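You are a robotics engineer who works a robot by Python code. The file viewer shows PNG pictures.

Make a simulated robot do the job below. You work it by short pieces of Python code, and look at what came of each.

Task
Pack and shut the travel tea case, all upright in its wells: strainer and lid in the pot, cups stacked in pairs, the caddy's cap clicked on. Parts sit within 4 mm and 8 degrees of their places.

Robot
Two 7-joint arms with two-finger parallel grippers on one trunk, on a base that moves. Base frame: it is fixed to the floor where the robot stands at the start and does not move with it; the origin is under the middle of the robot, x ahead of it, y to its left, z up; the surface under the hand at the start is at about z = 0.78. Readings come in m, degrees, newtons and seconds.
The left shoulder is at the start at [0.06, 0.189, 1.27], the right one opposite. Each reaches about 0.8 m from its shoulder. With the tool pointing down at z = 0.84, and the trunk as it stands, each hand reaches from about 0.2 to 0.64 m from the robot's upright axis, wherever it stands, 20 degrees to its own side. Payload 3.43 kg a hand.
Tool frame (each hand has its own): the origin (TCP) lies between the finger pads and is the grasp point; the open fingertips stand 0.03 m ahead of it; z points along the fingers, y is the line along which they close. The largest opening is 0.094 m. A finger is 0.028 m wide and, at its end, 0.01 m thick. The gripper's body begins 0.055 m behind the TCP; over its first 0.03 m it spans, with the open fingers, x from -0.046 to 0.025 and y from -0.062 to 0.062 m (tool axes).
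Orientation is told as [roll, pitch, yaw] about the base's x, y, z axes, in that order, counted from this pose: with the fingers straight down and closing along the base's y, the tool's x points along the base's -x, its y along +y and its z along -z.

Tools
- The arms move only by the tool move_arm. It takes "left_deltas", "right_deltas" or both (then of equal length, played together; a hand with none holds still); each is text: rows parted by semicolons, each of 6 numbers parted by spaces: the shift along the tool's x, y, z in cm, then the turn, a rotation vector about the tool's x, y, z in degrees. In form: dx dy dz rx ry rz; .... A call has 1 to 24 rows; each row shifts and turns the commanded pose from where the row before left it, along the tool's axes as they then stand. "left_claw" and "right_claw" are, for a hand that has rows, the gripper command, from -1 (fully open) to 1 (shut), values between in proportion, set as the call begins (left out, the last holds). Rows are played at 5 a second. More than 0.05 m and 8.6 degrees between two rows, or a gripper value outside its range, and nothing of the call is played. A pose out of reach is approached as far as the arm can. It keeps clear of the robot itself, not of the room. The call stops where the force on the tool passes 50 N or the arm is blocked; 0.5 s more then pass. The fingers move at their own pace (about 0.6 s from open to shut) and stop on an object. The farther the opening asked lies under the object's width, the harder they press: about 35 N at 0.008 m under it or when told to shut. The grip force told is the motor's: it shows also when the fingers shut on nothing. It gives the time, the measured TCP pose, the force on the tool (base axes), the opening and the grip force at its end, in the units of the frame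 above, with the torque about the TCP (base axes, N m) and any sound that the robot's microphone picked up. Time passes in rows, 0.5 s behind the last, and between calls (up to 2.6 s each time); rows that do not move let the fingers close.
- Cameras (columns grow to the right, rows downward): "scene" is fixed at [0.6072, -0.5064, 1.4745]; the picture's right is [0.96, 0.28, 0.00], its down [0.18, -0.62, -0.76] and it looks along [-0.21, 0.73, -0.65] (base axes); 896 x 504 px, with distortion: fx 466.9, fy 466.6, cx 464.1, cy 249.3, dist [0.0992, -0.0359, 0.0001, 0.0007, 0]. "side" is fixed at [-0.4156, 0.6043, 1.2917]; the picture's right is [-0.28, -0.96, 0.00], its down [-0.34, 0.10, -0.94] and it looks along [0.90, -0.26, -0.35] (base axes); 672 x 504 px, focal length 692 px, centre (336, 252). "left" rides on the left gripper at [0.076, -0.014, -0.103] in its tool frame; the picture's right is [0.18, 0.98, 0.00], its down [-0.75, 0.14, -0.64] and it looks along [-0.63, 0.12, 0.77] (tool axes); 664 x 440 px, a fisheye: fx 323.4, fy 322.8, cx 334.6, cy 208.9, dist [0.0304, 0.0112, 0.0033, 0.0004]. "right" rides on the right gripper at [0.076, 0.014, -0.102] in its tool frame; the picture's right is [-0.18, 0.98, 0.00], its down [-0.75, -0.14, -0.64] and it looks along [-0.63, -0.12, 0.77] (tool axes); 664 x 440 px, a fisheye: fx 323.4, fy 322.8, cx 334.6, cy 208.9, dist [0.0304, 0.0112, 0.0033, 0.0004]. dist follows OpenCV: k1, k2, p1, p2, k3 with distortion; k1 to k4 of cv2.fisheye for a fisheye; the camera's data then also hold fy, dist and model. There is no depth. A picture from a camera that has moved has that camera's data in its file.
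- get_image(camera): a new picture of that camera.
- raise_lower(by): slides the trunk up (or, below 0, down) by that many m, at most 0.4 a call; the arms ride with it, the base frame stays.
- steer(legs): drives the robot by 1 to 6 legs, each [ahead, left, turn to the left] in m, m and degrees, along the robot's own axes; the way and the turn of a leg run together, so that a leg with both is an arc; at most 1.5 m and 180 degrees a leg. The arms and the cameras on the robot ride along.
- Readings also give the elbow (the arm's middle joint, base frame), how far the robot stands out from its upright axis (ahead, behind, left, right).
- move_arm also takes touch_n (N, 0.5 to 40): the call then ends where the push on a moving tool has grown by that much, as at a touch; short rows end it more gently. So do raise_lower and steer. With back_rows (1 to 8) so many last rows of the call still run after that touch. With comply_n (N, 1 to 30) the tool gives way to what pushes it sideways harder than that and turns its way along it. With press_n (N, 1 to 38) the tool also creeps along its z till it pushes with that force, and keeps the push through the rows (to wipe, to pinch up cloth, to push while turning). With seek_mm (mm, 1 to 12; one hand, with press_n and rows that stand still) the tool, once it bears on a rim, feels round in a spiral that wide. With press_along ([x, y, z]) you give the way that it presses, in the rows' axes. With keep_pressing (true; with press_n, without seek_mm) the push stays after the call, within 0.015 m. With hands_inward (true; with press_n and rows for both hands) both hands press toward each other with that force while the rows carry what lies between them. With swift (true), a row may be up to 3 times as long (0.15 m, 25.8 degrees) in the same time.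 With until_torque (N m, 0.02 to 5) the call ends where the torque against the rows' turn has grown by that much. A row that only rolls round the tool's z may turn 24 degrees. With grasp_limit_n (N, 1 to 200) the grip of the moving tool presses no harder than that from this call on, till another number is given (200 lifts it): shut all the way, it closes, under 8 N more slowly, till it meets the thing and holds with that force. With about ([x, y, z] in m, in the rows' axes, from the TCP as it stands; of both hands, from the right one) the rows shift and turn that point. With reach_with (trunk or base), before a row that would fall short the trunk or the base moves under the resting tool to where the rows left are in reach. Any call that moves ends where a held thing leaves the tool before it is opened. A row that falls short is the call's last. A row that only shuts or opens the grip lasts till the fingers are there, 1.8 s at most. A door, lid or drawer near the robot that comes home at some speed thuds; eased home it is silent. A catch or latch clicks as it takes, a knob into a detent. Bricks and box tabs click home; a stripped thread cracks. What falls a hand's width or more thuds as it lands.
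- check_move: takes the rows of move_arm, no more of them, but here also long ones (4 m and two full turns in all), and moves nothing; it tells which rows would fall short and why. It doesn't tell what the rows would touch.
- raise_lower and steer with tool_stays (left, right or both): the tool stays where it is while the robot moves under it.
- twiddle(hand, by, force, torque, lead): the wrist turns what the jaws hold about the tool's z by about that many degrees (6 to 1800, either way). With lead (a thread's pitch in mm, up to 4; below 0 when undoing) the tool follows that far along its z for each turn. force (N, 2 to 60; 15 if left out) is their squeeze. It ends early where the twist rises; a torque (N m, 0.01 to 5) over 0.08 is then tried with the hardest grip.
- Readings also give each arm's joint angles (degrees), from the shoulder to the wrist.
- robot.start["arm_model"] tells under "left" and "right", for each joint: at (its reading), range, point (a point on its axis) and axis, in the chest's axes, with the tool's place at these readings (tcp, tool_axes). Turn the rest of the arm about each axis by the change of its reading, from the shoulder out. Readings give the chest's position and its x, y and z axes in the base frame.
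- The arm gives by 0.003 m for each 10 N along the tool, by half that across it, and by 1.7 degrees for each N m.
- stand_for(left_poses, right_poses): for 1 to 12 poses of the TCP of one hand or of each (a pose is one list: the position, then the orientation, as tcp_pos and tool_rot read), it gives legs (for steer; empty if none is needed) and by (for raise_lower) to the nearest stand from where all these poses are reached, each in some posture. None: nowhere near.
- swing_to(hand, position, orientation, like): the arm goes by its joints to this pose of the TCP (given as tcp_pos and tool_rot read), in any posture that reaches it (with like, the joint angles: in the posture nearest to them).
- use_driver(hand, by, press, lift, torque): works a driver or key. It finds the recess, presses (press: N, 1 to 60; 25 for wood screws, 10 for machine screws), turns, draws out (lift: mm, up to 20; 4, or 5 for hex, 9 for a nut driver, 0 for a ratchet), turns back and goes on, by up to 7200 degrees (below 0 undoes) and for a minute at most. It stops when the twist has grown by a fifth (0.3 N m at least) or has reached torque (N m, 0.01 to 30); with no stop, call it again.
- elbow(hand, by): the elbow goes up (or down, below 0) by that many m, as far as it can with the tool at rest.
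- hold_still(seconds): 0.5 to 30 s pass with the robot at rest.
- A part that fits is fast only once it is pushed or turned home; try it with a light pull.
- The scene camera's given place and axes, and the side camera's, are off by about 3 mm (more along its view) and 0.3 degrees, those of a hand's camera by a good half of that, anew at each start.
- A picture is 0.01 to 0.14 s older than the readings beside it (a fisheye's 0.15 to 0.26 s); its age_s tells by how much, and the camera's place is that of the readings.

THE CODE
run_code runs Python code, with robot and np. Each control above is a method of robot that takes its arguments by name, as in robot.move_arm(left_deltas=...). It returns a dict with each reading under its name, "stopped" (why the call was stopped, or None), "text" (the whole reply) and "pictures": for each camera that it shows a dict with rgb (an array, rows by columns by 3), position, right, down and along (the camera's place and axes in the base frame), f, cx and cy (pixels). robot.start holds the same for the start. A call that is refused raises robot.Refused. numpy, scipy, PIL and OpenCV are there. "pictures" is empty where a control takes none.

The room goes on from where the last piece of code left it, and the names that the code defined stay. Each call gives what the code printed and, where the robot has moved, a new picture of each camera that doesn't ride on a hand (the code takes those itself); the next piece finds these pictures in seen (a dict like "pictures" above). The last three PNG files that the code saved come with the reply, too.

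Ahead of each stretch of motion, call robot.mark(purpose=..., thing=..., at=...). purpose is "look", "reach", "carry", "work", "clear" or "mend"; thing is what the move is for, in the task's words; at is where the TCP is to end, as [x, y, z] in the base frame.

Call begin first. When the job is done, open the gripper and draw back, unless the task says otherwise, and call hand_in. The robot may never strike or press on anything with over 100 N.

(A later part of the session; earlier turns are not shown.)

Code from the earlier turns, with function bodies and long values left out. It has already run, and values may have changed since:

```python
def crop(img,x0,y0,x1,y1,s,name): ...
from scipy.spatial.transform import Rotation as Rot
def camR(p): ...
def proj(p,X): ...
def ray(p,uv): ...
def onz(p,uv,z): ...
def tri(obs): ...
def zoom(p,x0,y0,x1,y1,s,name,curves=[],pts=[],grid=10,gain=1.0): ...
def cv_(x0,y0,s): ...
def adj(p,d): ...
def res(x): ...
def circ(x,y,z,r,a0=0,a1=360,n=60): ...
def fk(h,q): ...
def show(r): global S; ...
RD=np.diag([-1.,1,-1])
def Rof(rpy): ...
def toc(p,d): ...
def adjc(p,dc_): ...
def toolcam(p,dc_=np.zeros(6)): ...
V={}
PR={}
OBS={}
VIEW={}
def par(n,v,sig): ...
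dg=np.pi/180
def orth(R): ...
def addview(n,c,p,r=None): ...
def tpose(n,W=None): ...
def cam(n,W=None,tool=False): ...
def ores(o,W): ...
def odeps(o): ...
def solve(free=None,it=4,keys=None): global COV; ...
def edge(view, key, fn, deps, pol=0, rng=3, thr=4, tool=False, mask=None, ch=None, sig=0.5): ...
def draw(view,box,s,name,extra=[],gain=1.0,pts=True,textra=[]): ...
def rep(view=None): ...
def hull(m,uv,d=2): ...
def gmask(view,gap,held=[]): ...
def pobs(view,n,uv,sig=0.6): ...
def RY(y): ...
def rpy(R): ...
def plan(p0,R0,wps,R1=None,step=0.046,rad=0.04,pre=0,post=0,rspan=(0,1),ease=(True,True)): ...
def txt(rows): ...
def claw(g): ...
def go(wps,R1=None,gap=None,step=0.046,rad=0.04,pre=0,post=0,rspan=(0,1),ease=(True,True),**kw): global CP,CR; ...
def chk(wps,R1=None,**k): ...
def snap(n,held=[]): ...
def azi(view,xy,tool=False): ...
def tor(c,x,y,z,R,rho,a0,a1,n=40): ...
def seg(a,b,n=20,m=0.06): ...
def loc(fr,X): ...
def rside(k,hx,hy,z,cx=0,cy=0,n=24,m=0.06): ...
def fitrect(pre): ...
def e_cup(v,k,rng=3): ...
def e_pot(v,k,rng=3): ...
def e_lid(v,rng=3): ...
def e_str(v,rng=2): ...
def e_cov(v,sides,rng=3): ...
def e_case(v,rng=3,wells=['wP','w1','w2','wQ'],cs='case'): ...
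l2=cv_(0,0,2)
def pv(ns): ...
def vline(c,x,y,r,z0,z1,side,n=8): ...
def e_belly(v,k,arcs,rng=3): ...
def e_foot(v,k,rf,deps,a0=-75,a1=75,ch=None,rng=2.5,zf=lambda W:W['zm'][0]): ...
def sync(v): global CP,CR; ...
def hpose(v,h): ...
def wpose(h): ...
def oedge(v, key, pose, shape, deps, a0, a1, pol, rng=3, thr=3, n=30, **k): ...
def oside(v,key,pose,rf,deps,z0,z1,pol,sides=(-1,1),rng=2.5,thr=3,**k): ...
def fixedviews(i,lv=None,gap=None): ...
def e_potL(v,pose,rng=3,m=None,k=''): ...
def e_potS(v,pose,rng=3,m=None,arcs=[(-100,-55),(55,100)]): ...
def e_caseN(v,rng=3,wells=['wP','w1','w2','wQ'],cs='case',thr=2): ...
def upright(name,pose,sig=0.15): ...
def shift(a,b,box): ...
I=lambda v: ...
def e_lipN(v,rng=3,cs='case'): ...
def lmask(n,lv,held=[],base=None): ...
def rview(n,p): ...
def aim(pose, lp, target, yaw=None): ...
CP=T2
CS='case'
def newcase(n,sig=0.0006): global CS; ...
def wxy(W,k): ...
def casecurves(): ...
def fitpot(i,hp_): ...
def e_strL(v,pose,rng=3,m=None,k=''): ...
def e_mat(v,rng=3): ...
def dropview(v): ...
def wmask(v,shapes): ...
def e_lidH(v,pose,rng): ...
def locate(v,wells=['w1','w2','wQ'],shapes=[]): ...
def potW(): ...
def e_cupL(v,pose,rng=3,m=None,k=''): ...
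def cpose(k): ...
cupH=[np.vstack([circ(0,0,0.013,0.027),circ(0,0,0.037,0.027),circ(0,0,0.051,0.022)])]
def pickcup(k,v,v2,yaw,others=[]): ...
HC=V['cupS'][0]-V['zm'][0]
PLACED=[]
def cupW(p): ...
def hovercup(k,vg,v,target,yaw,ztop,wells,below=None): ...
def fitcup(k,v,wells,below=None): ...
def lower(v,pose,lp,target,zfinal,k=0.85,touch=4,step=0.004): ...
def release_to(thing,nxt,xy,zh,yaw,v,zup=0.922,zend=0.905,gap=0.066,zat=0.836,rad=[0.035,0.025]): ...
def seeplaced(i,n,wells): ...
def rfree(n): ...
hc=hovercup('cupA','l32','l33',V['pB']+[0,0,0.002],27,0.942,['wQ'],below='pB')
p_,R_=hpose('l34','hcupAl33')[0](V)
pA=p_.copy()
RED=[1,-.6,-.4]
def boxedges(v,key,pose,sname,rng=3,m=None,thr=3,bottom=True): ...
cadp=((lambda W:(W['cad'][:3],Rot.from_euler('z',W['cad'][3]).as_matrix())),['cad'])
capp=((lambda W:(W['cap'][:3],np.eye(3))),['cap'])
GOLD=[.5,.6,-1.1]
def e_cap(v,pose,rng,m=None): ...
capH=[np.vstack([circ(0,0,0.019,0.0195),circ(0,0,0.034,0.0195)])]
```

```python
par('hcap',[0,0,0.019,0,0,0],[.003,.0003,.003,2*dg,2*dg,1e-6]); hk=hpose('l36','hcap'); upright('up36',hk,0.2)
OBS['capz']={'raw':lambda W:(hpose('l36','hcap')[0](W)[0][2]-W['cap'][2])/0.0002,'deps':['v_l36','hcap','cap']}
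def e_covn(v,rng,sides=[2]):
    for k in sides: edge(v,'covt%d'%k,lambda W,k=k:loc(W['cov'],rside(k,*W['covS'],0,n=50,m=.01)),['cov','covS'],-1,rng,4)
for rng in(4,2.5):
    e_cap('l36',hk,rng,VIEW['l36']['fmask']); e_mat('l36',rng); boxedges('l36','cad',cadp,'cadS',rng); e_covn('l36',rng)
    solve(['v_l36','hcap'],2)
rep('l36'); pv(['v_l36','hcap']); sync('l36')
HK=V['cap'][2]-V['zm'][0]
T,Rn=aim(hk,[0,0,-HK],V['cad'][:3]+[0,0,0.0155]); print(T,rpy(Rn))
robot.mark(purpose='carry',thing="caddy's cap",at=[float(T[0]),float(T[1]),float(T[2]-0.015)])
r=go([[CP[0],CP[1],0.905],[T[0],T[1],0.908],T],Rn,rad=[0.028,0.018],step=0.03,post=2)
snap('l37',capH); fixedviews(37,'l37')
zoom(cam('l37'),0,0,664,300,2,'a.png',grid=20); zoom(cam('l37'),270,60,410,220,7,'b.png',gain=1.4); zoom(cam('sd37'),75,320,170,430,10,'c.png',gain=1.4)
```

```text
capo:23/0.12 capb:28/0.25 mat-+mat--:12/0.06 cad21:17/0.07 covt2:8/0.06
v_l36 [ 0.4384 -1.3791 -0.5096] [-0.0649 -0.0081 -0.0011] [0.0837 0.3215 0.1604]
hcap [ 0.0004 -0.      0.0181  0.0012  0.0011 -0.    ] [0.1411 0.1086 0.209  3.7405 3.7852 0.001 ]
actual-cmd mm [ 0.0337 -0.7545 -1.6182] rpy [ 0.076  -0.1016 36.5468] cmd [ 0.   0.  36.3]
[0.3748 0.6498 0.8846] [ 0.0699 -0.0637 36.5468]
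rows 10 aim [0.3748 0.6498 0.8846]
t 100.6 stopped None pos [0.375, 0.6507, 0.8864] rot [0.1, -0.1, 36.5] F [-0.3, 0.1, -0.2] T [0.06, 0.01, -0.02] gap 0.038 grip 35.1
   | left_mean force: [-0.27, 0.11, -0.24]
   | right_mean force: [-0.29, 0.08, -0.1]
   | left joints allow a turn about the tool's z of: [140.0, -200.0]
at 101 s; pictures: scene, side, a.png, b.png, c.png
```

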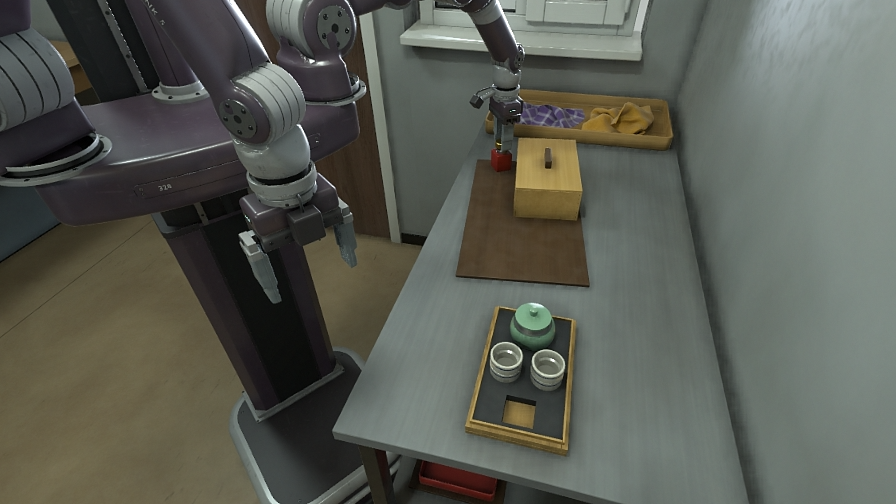

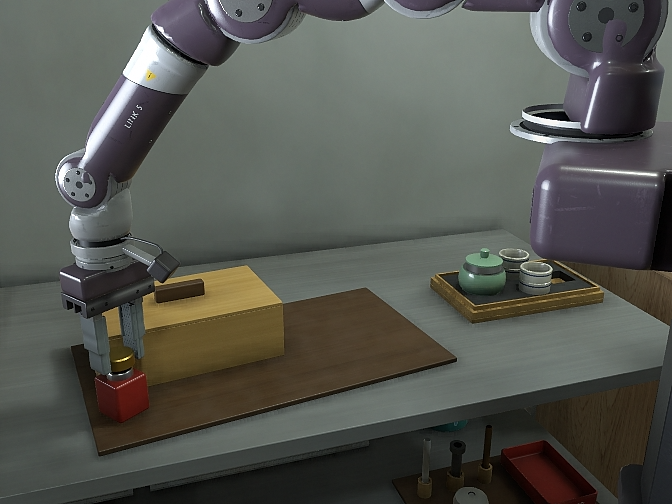

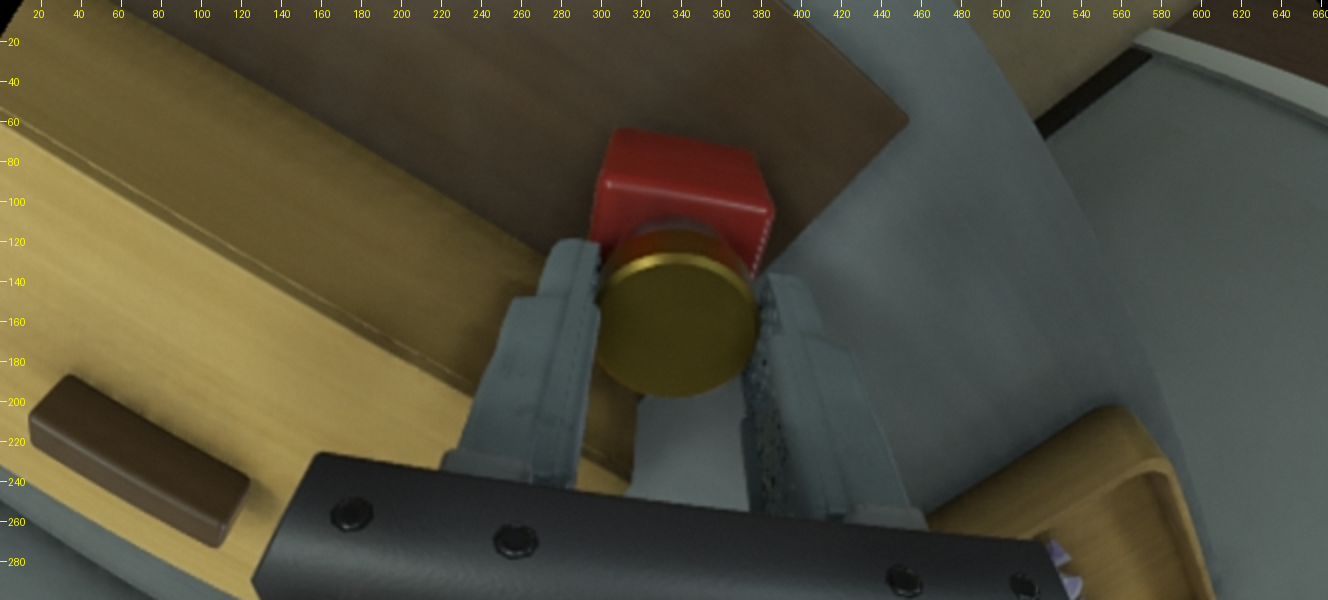

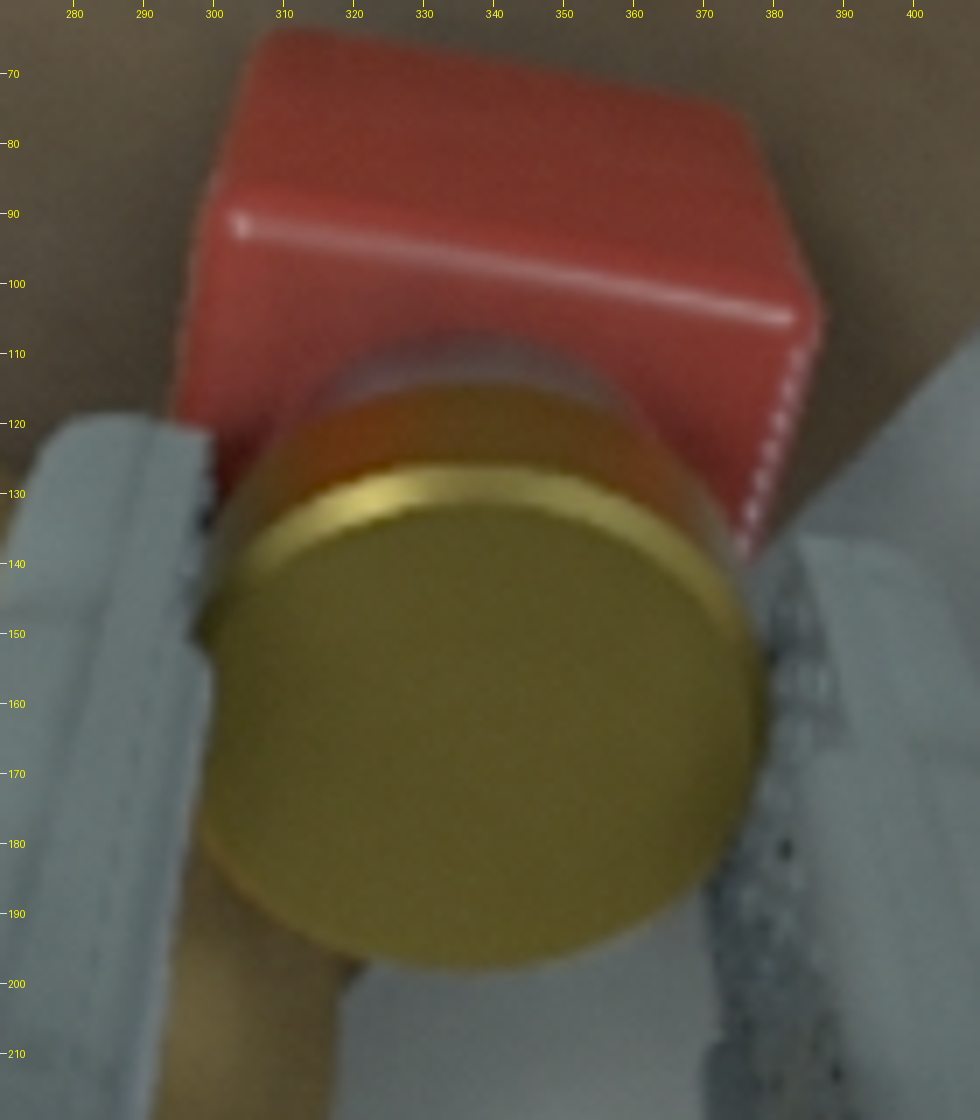

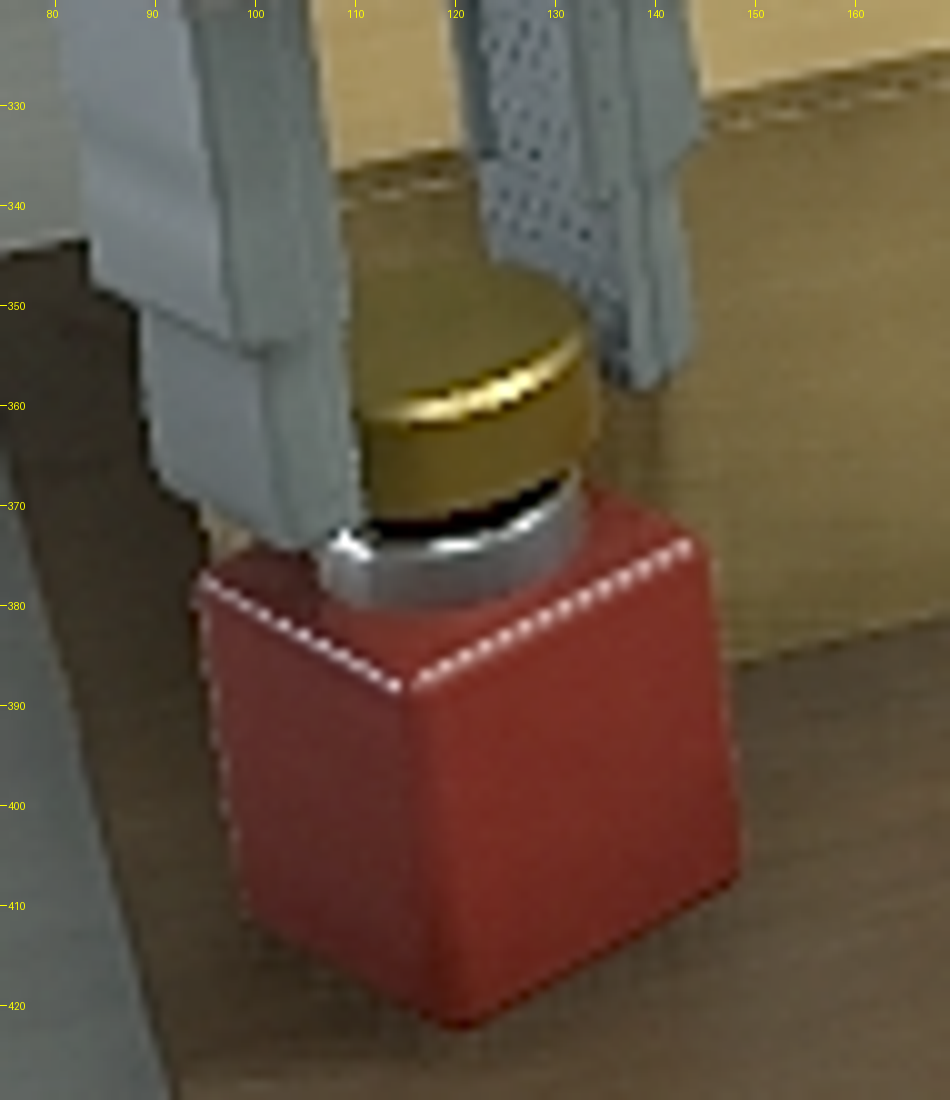

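```python
pobs('l37','mat-+',l2(910,119)); hk=hpose('l37','hcap'); par('neckR',[0.016],.002)
for rng in(4,2.5):
    e_cap('l37',hk,2.5,VIEW['l37']['fmask']); e_mat('l37',rng); boxedges('l37','cad',cadp,'cadS',rng); e_covn('l37',rng)
    for v in['l37','sd0','l31','l27']: oedge(v,'neckb',cadp,lambda W:(0,W['neckR'][0],0),['neckR'],-50 if v=='l37' else -80,50 if v=='l37' else 80,1,2.5,2,ch=RED,mask=VIEW[v].get('fmask'))
    oedge('sd37','capb',hk,lambda W:(W['zm'][0]-W['cap'][2],W['capS'].sum(),0),['capS','zm','cap'],-20,45,-1,2,2,mask=False)
    solve(it=1)
rep('l37'); rep('sd37'); pv(['v_l37','hcap','cad','cadS','neckR','capS','neck'])
p_,R_=hk[0](V); print('cap bottom',p_+R_@[0,0,-HK],'tilt',np.degrees(R_[:2,2]))
draw('l37',(270,50,410,210),7,'a.png',gain=1.4); draw('sd37',(75,320,170,430),10,'b.png',[circ(0,0,z,V['capS'].sum())@R_.T+p_ for z in(-HK,-0.0015)],gain=1.4,pts=False)
```

```text
mat-+:1/0.90 capo:22/0.29 capb:24/0.17 mat-+mat--:4/0.72 cad21:20/0.06 cad23:20/0.09 cad25:20/0.05 cad41:8/0.34 cad43:7/0.15 covt2:30/0.08 neckb:30/0.17
capb:30/0.19
v_l37 [-0.4222  0.2149 -0.4839] [-0.0431  0.0801  0.0986] [0.3436 0.3528 0.3182]
hcap [ 0.0003 -0.      0.0184  0.0029  0.0008 -0.    ] [0.2386 0.1085 0.5425 3.6945 3.7204 0.001 ]
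cad [0.3744 0.6497 0.8377 0.6334] [0.3508 0.3438 0.4894 3.5423]
cadS [0.0226 0.0511 0.0035] [0.092  0.2239 0.3418]
neckR [0.0155] [0.1205]
capS [0.0177 0.0015] [0.3981 0.4259]
neck [0.3738 0.6498 0.8456 0.0156] [ 1.2001  0.6765  1.086  20.    ]
cap bottom [0.375  0.6506 0.853 ] tilt [0.0134 0.0295]
at 101 s; pictures: a.png, b.png
```

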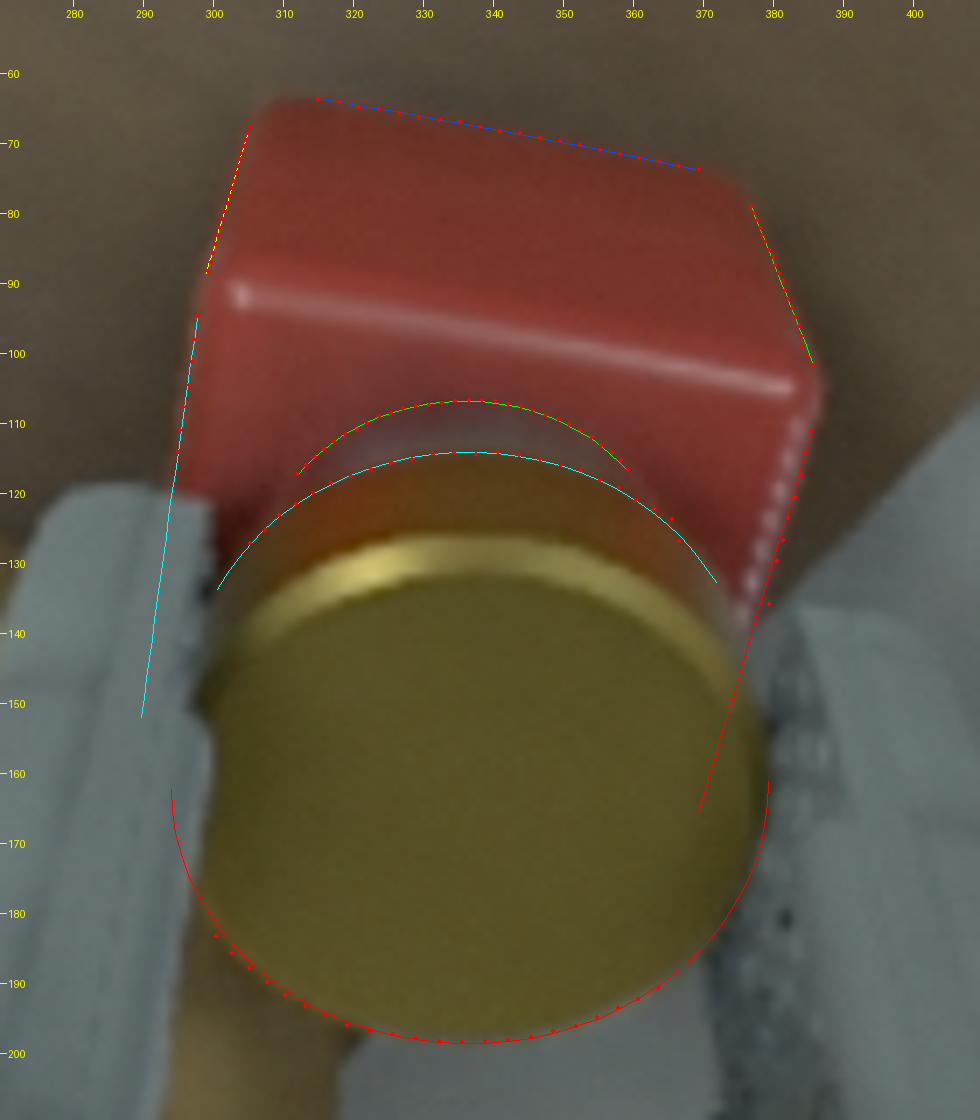

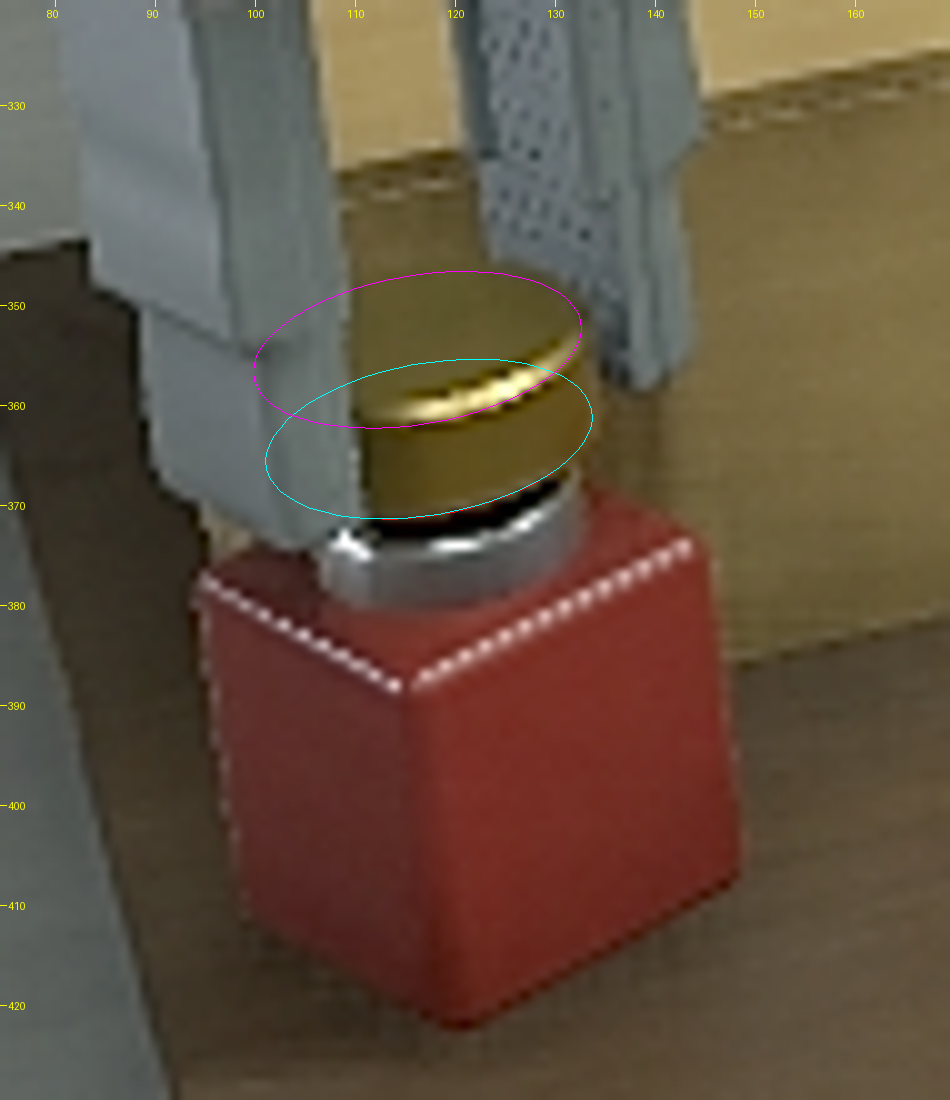

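```python
r=lower('l37',hk,[0,0,-HK],V['cad'][:2]+[0,0.0003],V['cad'][2]-0.001,k=0.9,step=0.003)
snap('l38',capH); fixedviews(38,'l38'); PR['v_l38'][1][2]=0.002
for rng in(4,2.5):
    e_mat('l38',rng); boxedges('l38','cad',cadp,'cadS',rng); e_covn('l38',rng); solve(['v_l38'],2)
p_,R_=hpose('l38','hcap')[0](V); print('cap bottom',p_+R_@[0,0,-HK],V['cad']); rep('l38'); print(shift(I('l37'),I('l38'),(305,122,372,205)))
zoom(cam('l38'),270,60,410,220,7,'a.png',gain=1.4); zoom(cam('sd38'),75,320,170,430,10,'b.png',gain=1.4)
```

```text
actual-cmd mm [0.4738 1.0052 0.7288] rpy [ 0.148  -0.0181 36.6564] cmd [ 0.0699 -0.0637 36.5468]
corr mm [-0.6158 -0.674 ]
rows 10 aim [0.3747 0.6502 0.869 ]
t 102.7 stopped stopped in row 8 (left hand): the force on the tool changed by as much as was asked; the commanded pose now lies on the row's line, as far along as the tool got pos [0.374, 0.6513, 0.8722] rot [0.1, -0.2, 36.5] F [-0.5, -0.3, 0.6] T [0.0, -0.01, 0.05] gap 0.038 grip 35.0
   | left joints allow a turn about the tool's z of: [140.0, -200.0]
   | stopped in row 8 (left hand): the force on the tool changed by as much as was asked; the commanded pose now lies on the row's line, as far along as the tool got
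cap bottom [0.3743 0.65   0.8391] [0.3744 0.6497 0.8377 0.6334]
mat-+mat--:4/0.75 cad21:20/0.16 cad23:20/0.10 cad25:20/0.09 covt2:24/0.07
(array([-0.01, -0.03], dtype=float32), 0.963)
at 103 s; pictures: scene, side, a.png, b.png
```

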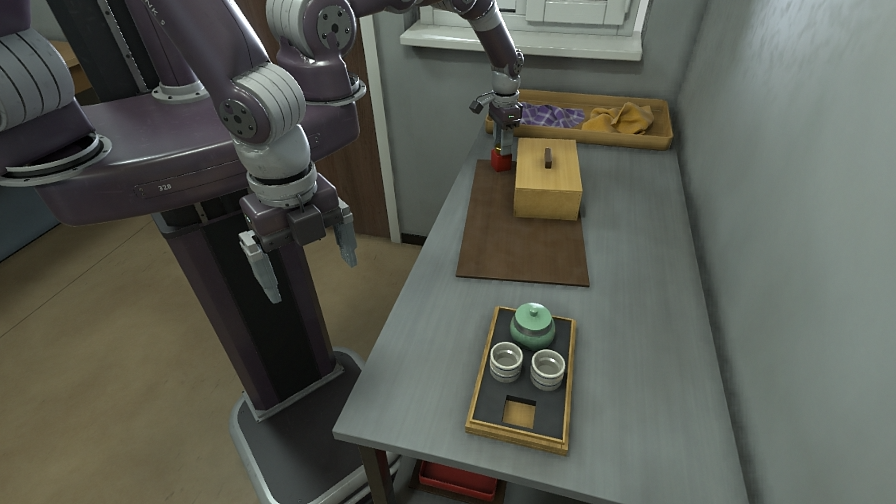

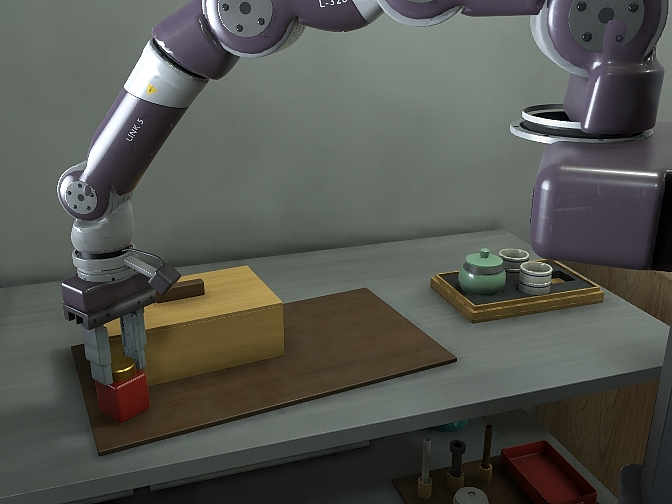

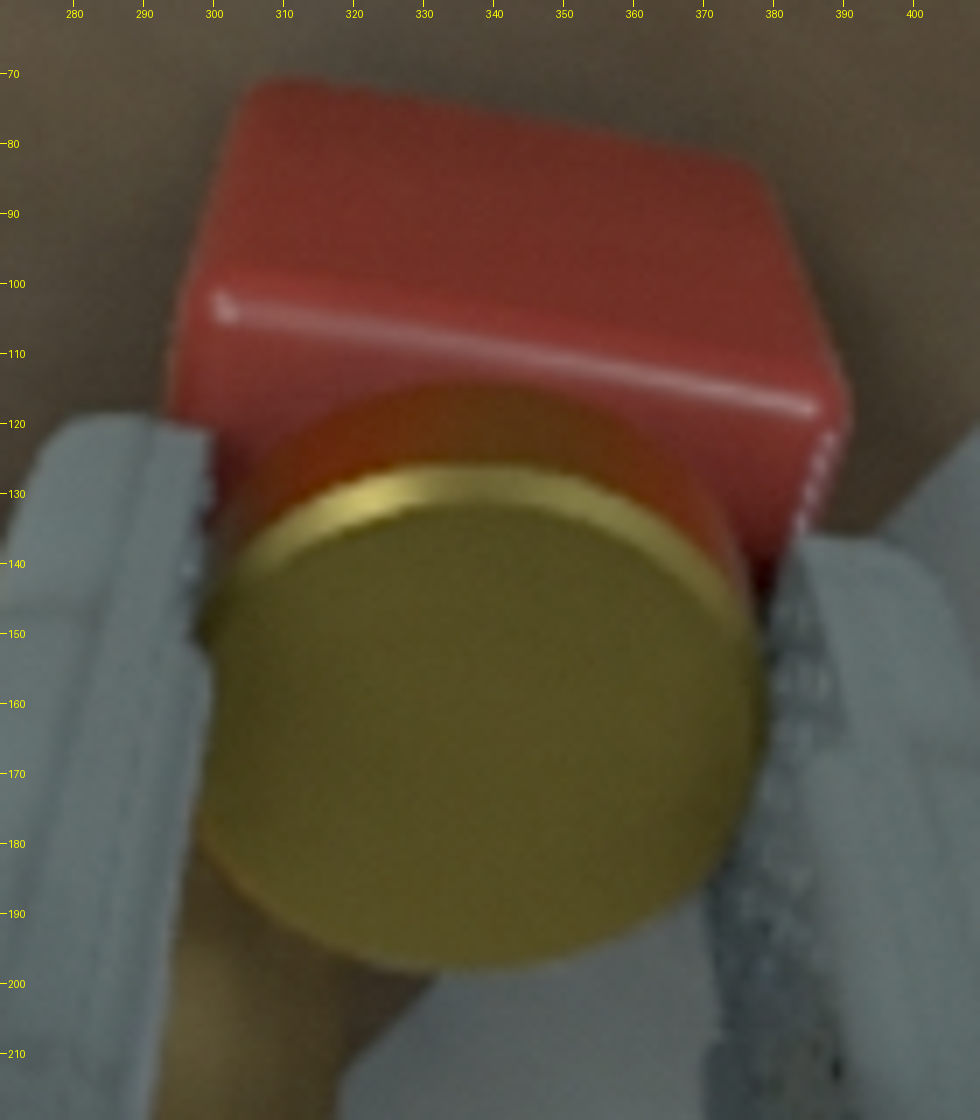

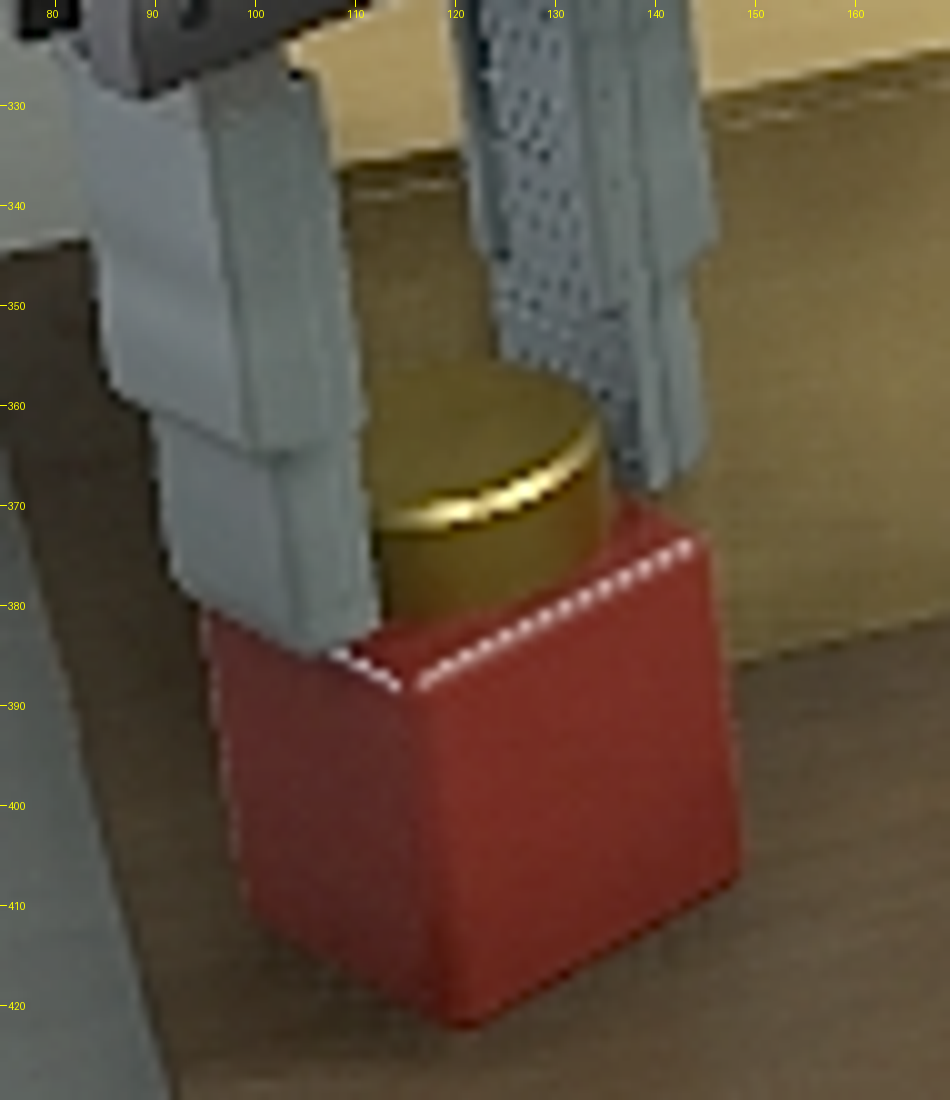

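```python
sync('l38')
robot.mark(purpose='work',thing="caddy's cap",at=[float(CP[0]),float(CP[1]),float(CP[2]-0.001)])
r=robot.move_arm(left_deltas=txt([np.zeros(6)]*5),press_n=20); show(r)
def capcheck(i):
    v='l%d'%i; snap(v,capH); fixedviews(i,v); PR['v_'+v][1][2]=0.002
    for rng in(4,2.5):
        e_mat(v,rng); boxedges(v,'cad',cadp,'cadS',rng); e_covn(v,rng); solve(['v_'+v],2)
    p_,R_=hpose(v,'hcap')[0](V); print('cap bottom',p_+R_@[0,0,-HK],V['cad']); rep(v); print(shift(I('l37'),I(v),(305,122,372,205)))
    zoom(cam(v),270,60,410,220,7,'a.png',gain=1.4); zoom(cam('sd%d'%i),75,320,170,430,10,'b.png',gain=1.4)
capcheck(39)
```

```text
actual-cmd mm [-0.1991 -0.041   2.3934] rpy [ 0.0915 -0.1417 36.5692] cmd [ 0.148  -0.0181 36.6564]
t 103.8 stopped None pos [0.3738, 0.65, 0.871] rot [0.1, -0.2, 36.5] F [-1.7, -2.4, 19.0] T [-0.13, 0.08, 0.0] gap 0.038 grip 35.2
   | left_mean force: [-0.98, -1.75, 14.37]
   | right_mean force: [-0.21, 0.3, 0.1]
   | left joints allow a turn about the tool's z of: [140.0, -200.0]
   | heard: snap
cap bottom [0.3747 0.65   0.8378] [0.3744 0.6497 0.8377 0.6334]
mat-+mat--:4/0.83 cad21:20/0.16 cad23:20/0.12 cad25:20/0.09 covt2:24/0.13
(array([0.07, 0.05], dtype=float32), 0.956)
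at 104 s; pictures: scene, side, a.png, b.png
```

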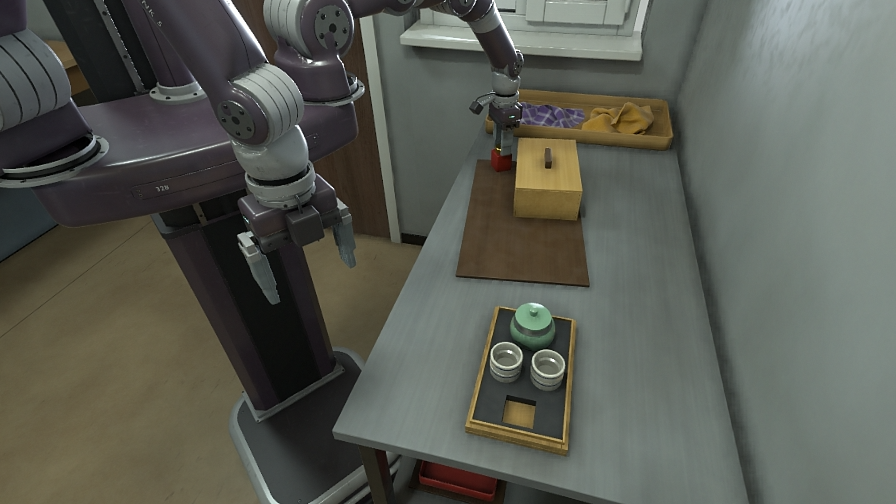

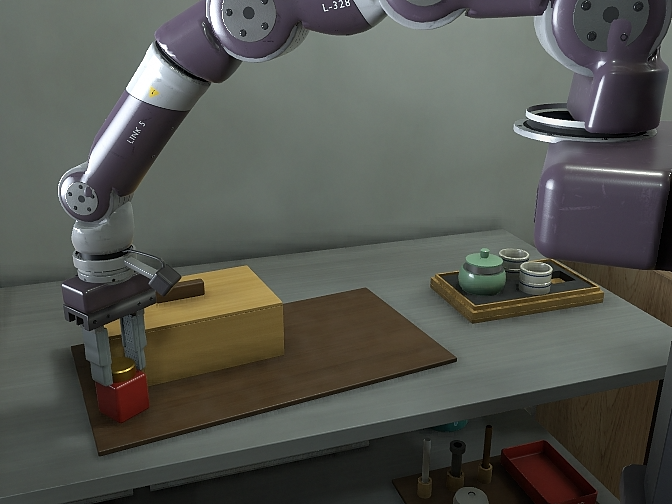

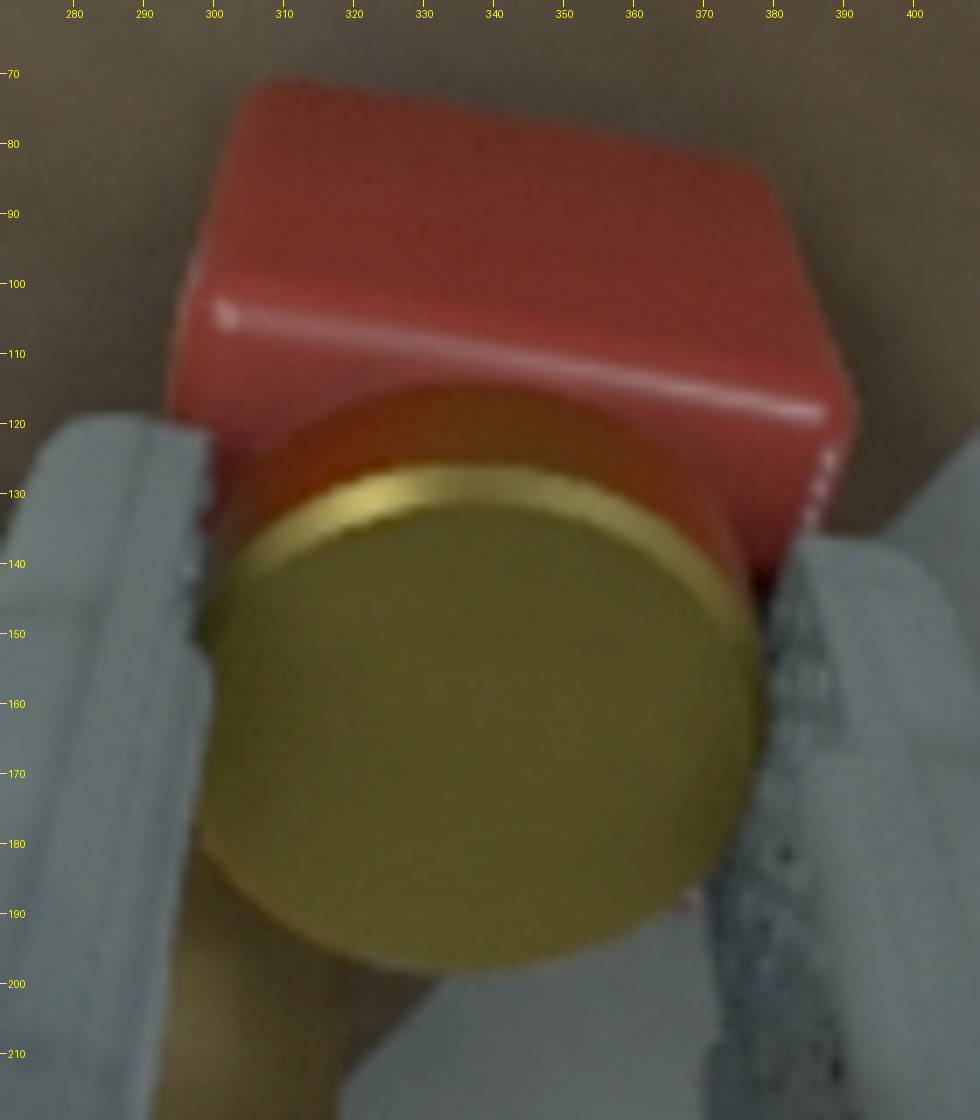

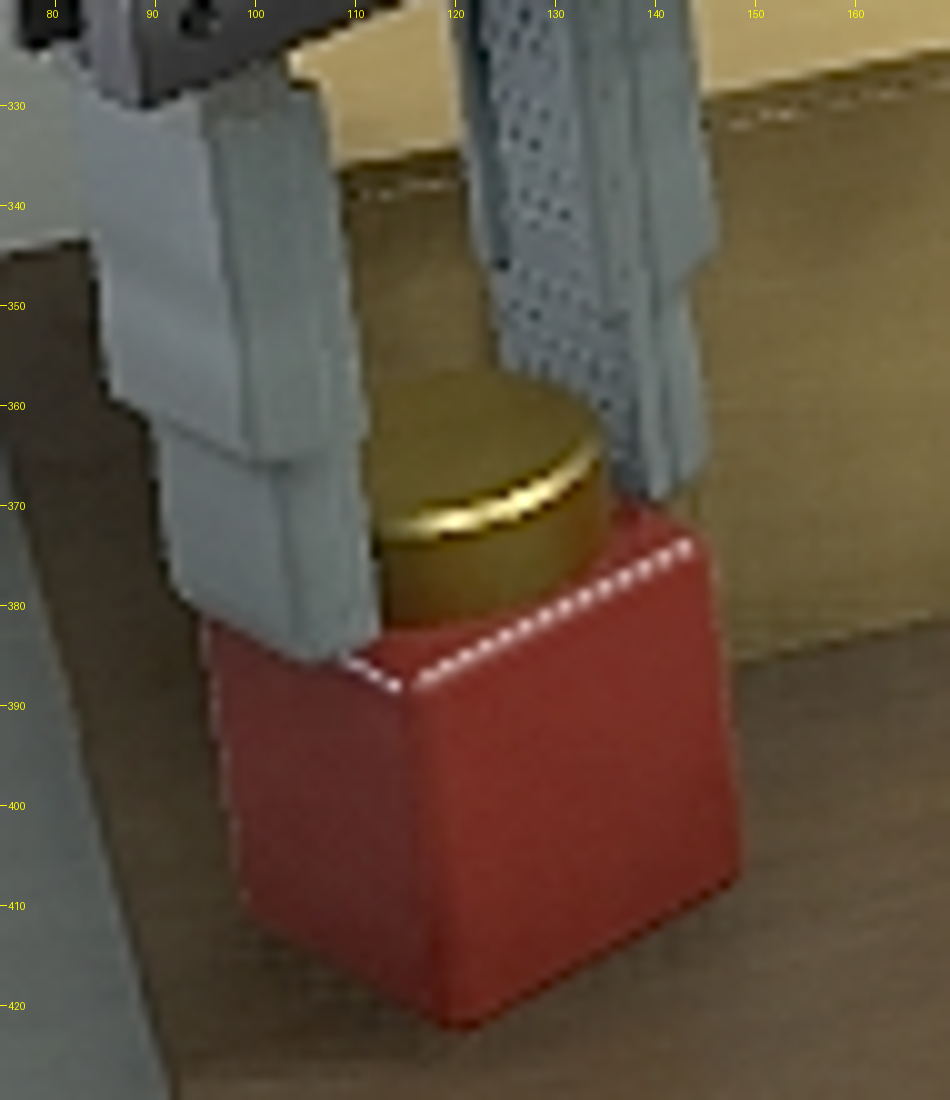

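```python
sync('l39')
robot.mark(purpose='work',thing="caddy's cap",at=[float(CP[0]),float(CP[1]),float(CP[2]+0.01)])
r=go([CP+[0,0,0.011]],step=0.012,post=3)
cadH=capH+[np.array([[x,y,z] for x in(-.024,.024) for y in(-.024,.024) for z in(.032,.084)])]
snap('l40',cadH); fixedviews(40,'l40')
print(shift(I('l39'),I('l40'),(300,78,385,120)),shift(I('l39'),I('l40'),(305,122,372,205)))
zoom(cam('l40'),270,60,410,220,7,'a.png',gain=1.4); zoom(cam('sd40'),75,320,170,430,10,'b.png',gain=1.4)
```

```text
actual-cmd mm [ 0.2886 -0.1002 -1.2988] rpy [ 0.1504 -0.2229 36.5463] cmd [ 0.0915 -0.1417 36.5692]
rows 4 aim [0.3748 0.65   0.8811]
t 105.5 stopped None pos [0.3741, 0.6505, 0.873] rot [0.2, 0.0, 36.6] F [-0.3, -0.5, -1.1] T [-0.01, 0.02, -0.01] gap 0.038 grip 35.1
   | left_mean force: [-0.34, -0.19, -0.77]
   | right_mean force: [0.01, 0.16, 0.13]
   | left joints allow a turn about the tool's z of: [140.0, -200.0]
(array([-0.01, -0.03], dtype=float32), 0.998) (array([-0.04,  0.03], dtype=float32), 0.997)
at 106 s; pictures: scene, side, a.png, b.png
```

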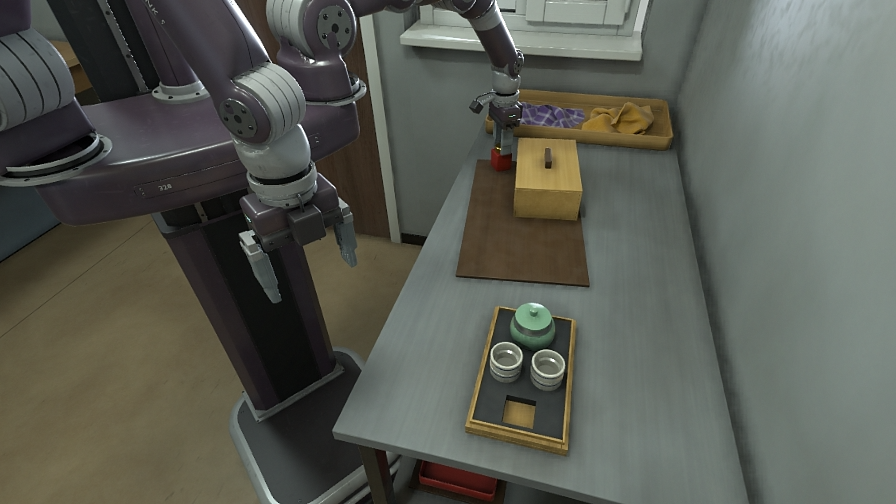

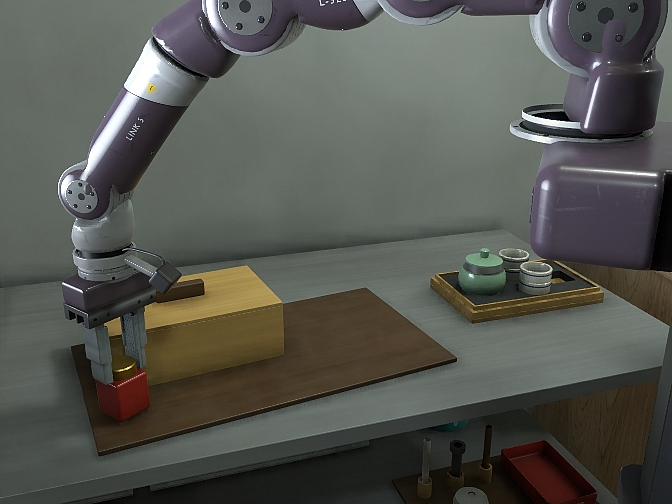

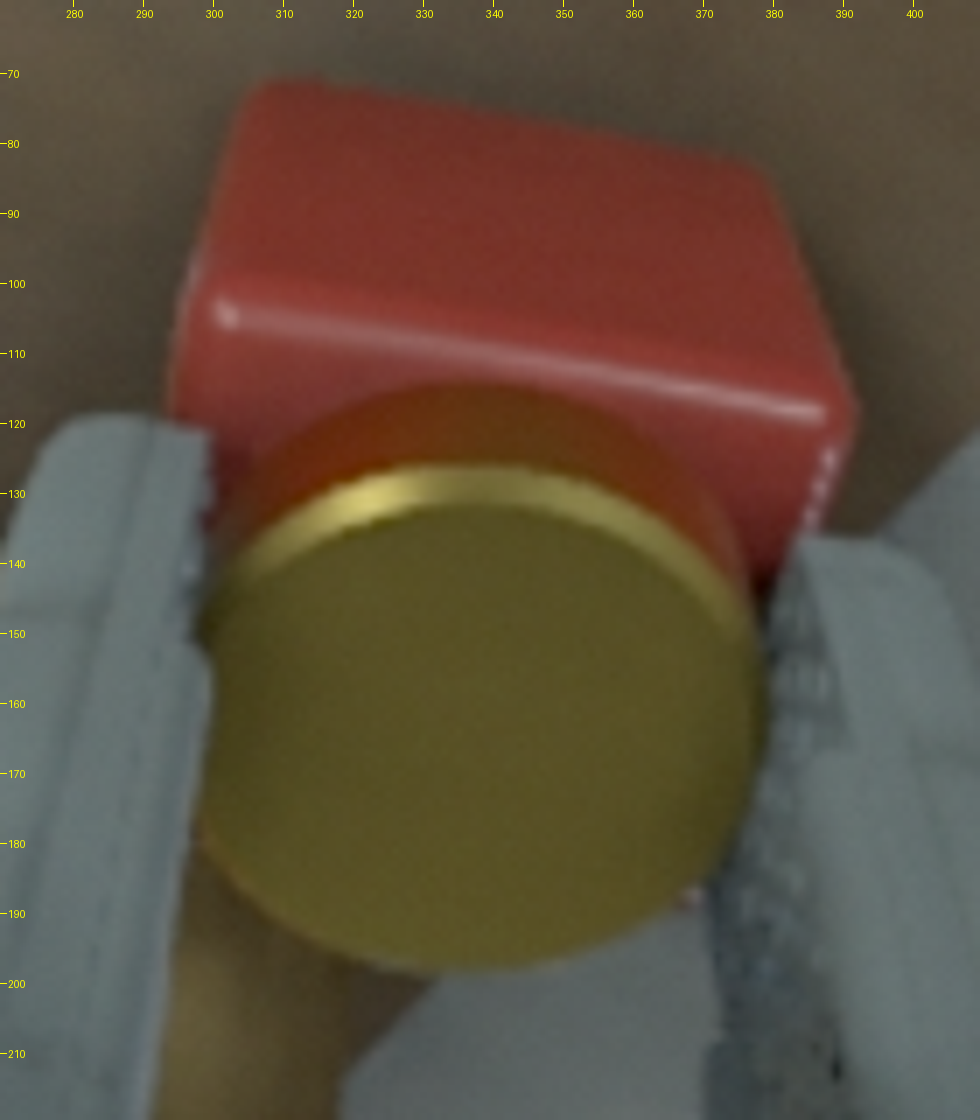

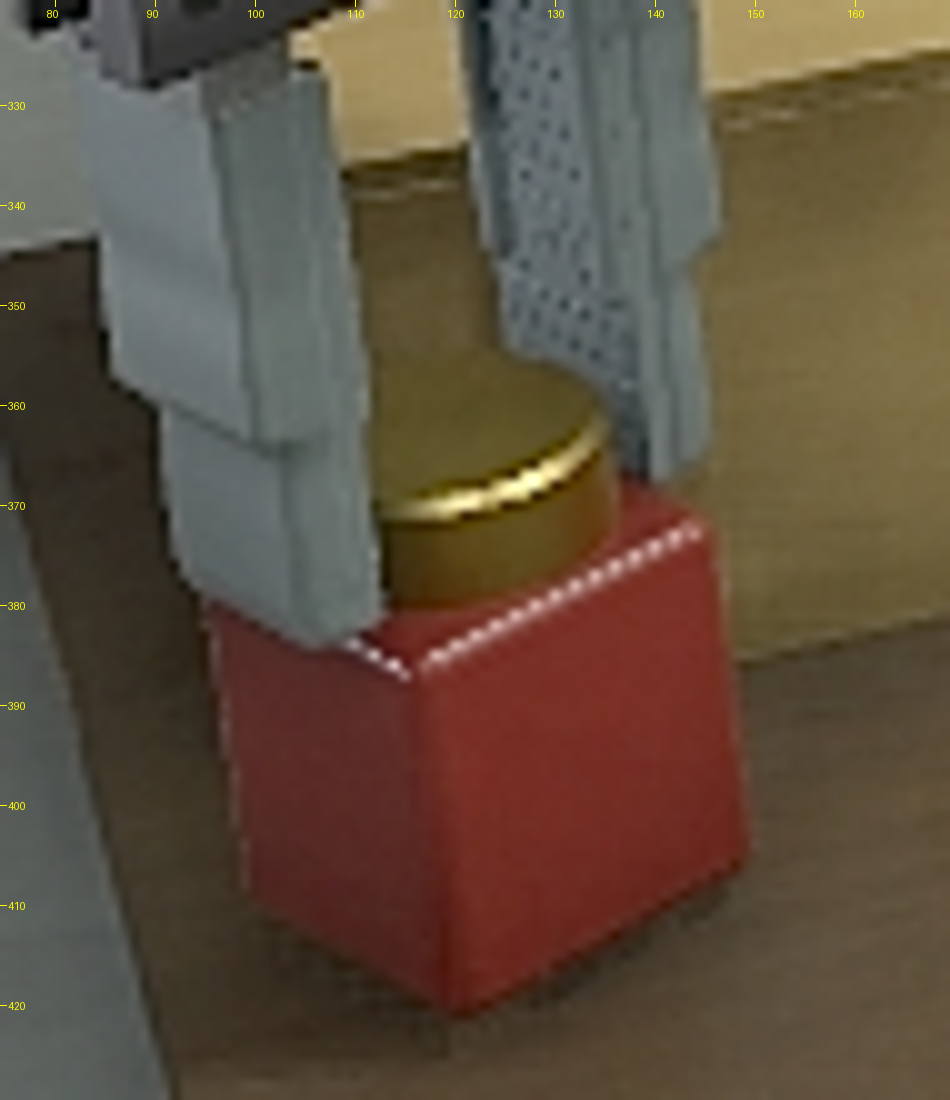

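```python
pt,Rt=tpose('l39'); pc_,Rc=cadp[0](V)
h0=np.concatenate([Rt.T@(pc_-pt),Rot.from_matrix(Rt.T@Rc@RD).as_rotvec()]); print(h0)
par('hcad',h0,[.0003,.0003,.0003,.2*dg,.2*dg,.5*dg])
for rng in(4,2.5):
    e_mat('l40',rng); e_covn('l40',rng); solve(['v_l40'],2)
sync('l40'); HD=V['cadS'][1]
T,Rn=aim(hpose('l40','hcad'),[0,0,-HD],wxy(V,'wQ')+[0,0,0.007],V[CS][3]); print(T,rpy(Rn))
wps=[[CP[0],CP[1],0.976],[T[0],T[1],0.974],T]; kw=dict(rad=[0.03,0.035],step=0.047,post=2,rspan=(0.13,0.85))
Pp=chk(wps,Rn,**kw); print(Pp[:6],Pp[-5:])
```

```text
[ 0.0006 -0.0002  0.0324  0.0026  0.0039  0.0045]
actual-cmd mm [-0.4994  0.3185 -8.9825] rpy [ 0.0996 -0.0159 36.5609] cmd [ 0.1504 -0.2229 36.5463]
[ 0.5715 -0.0966  0.8901] [ 0.1504 -0.2229  2.7552]
24 every row is in reach
[[0.3743 0.6504 0.8721]
 [0.3743 0.6504 0.889 ]
 [0.3743 0.6504 0.9269]
 [0.3768 0.6409 0.9704]
 [0.3883 0.5971 0.9759]
 [0.4002 0.5523 0.9757]] [[ 0.5541 -0.0305  0.9742]
 [ 0.5659 -0.0753  0.9726]
 [ 0.5715 -0.0966  0.9364]
 [ 0.5715 -0.0966  0.9027]
 [ 0.5715 -0.0966  0.8901]]
at 106 s; pictures: scene, side
```

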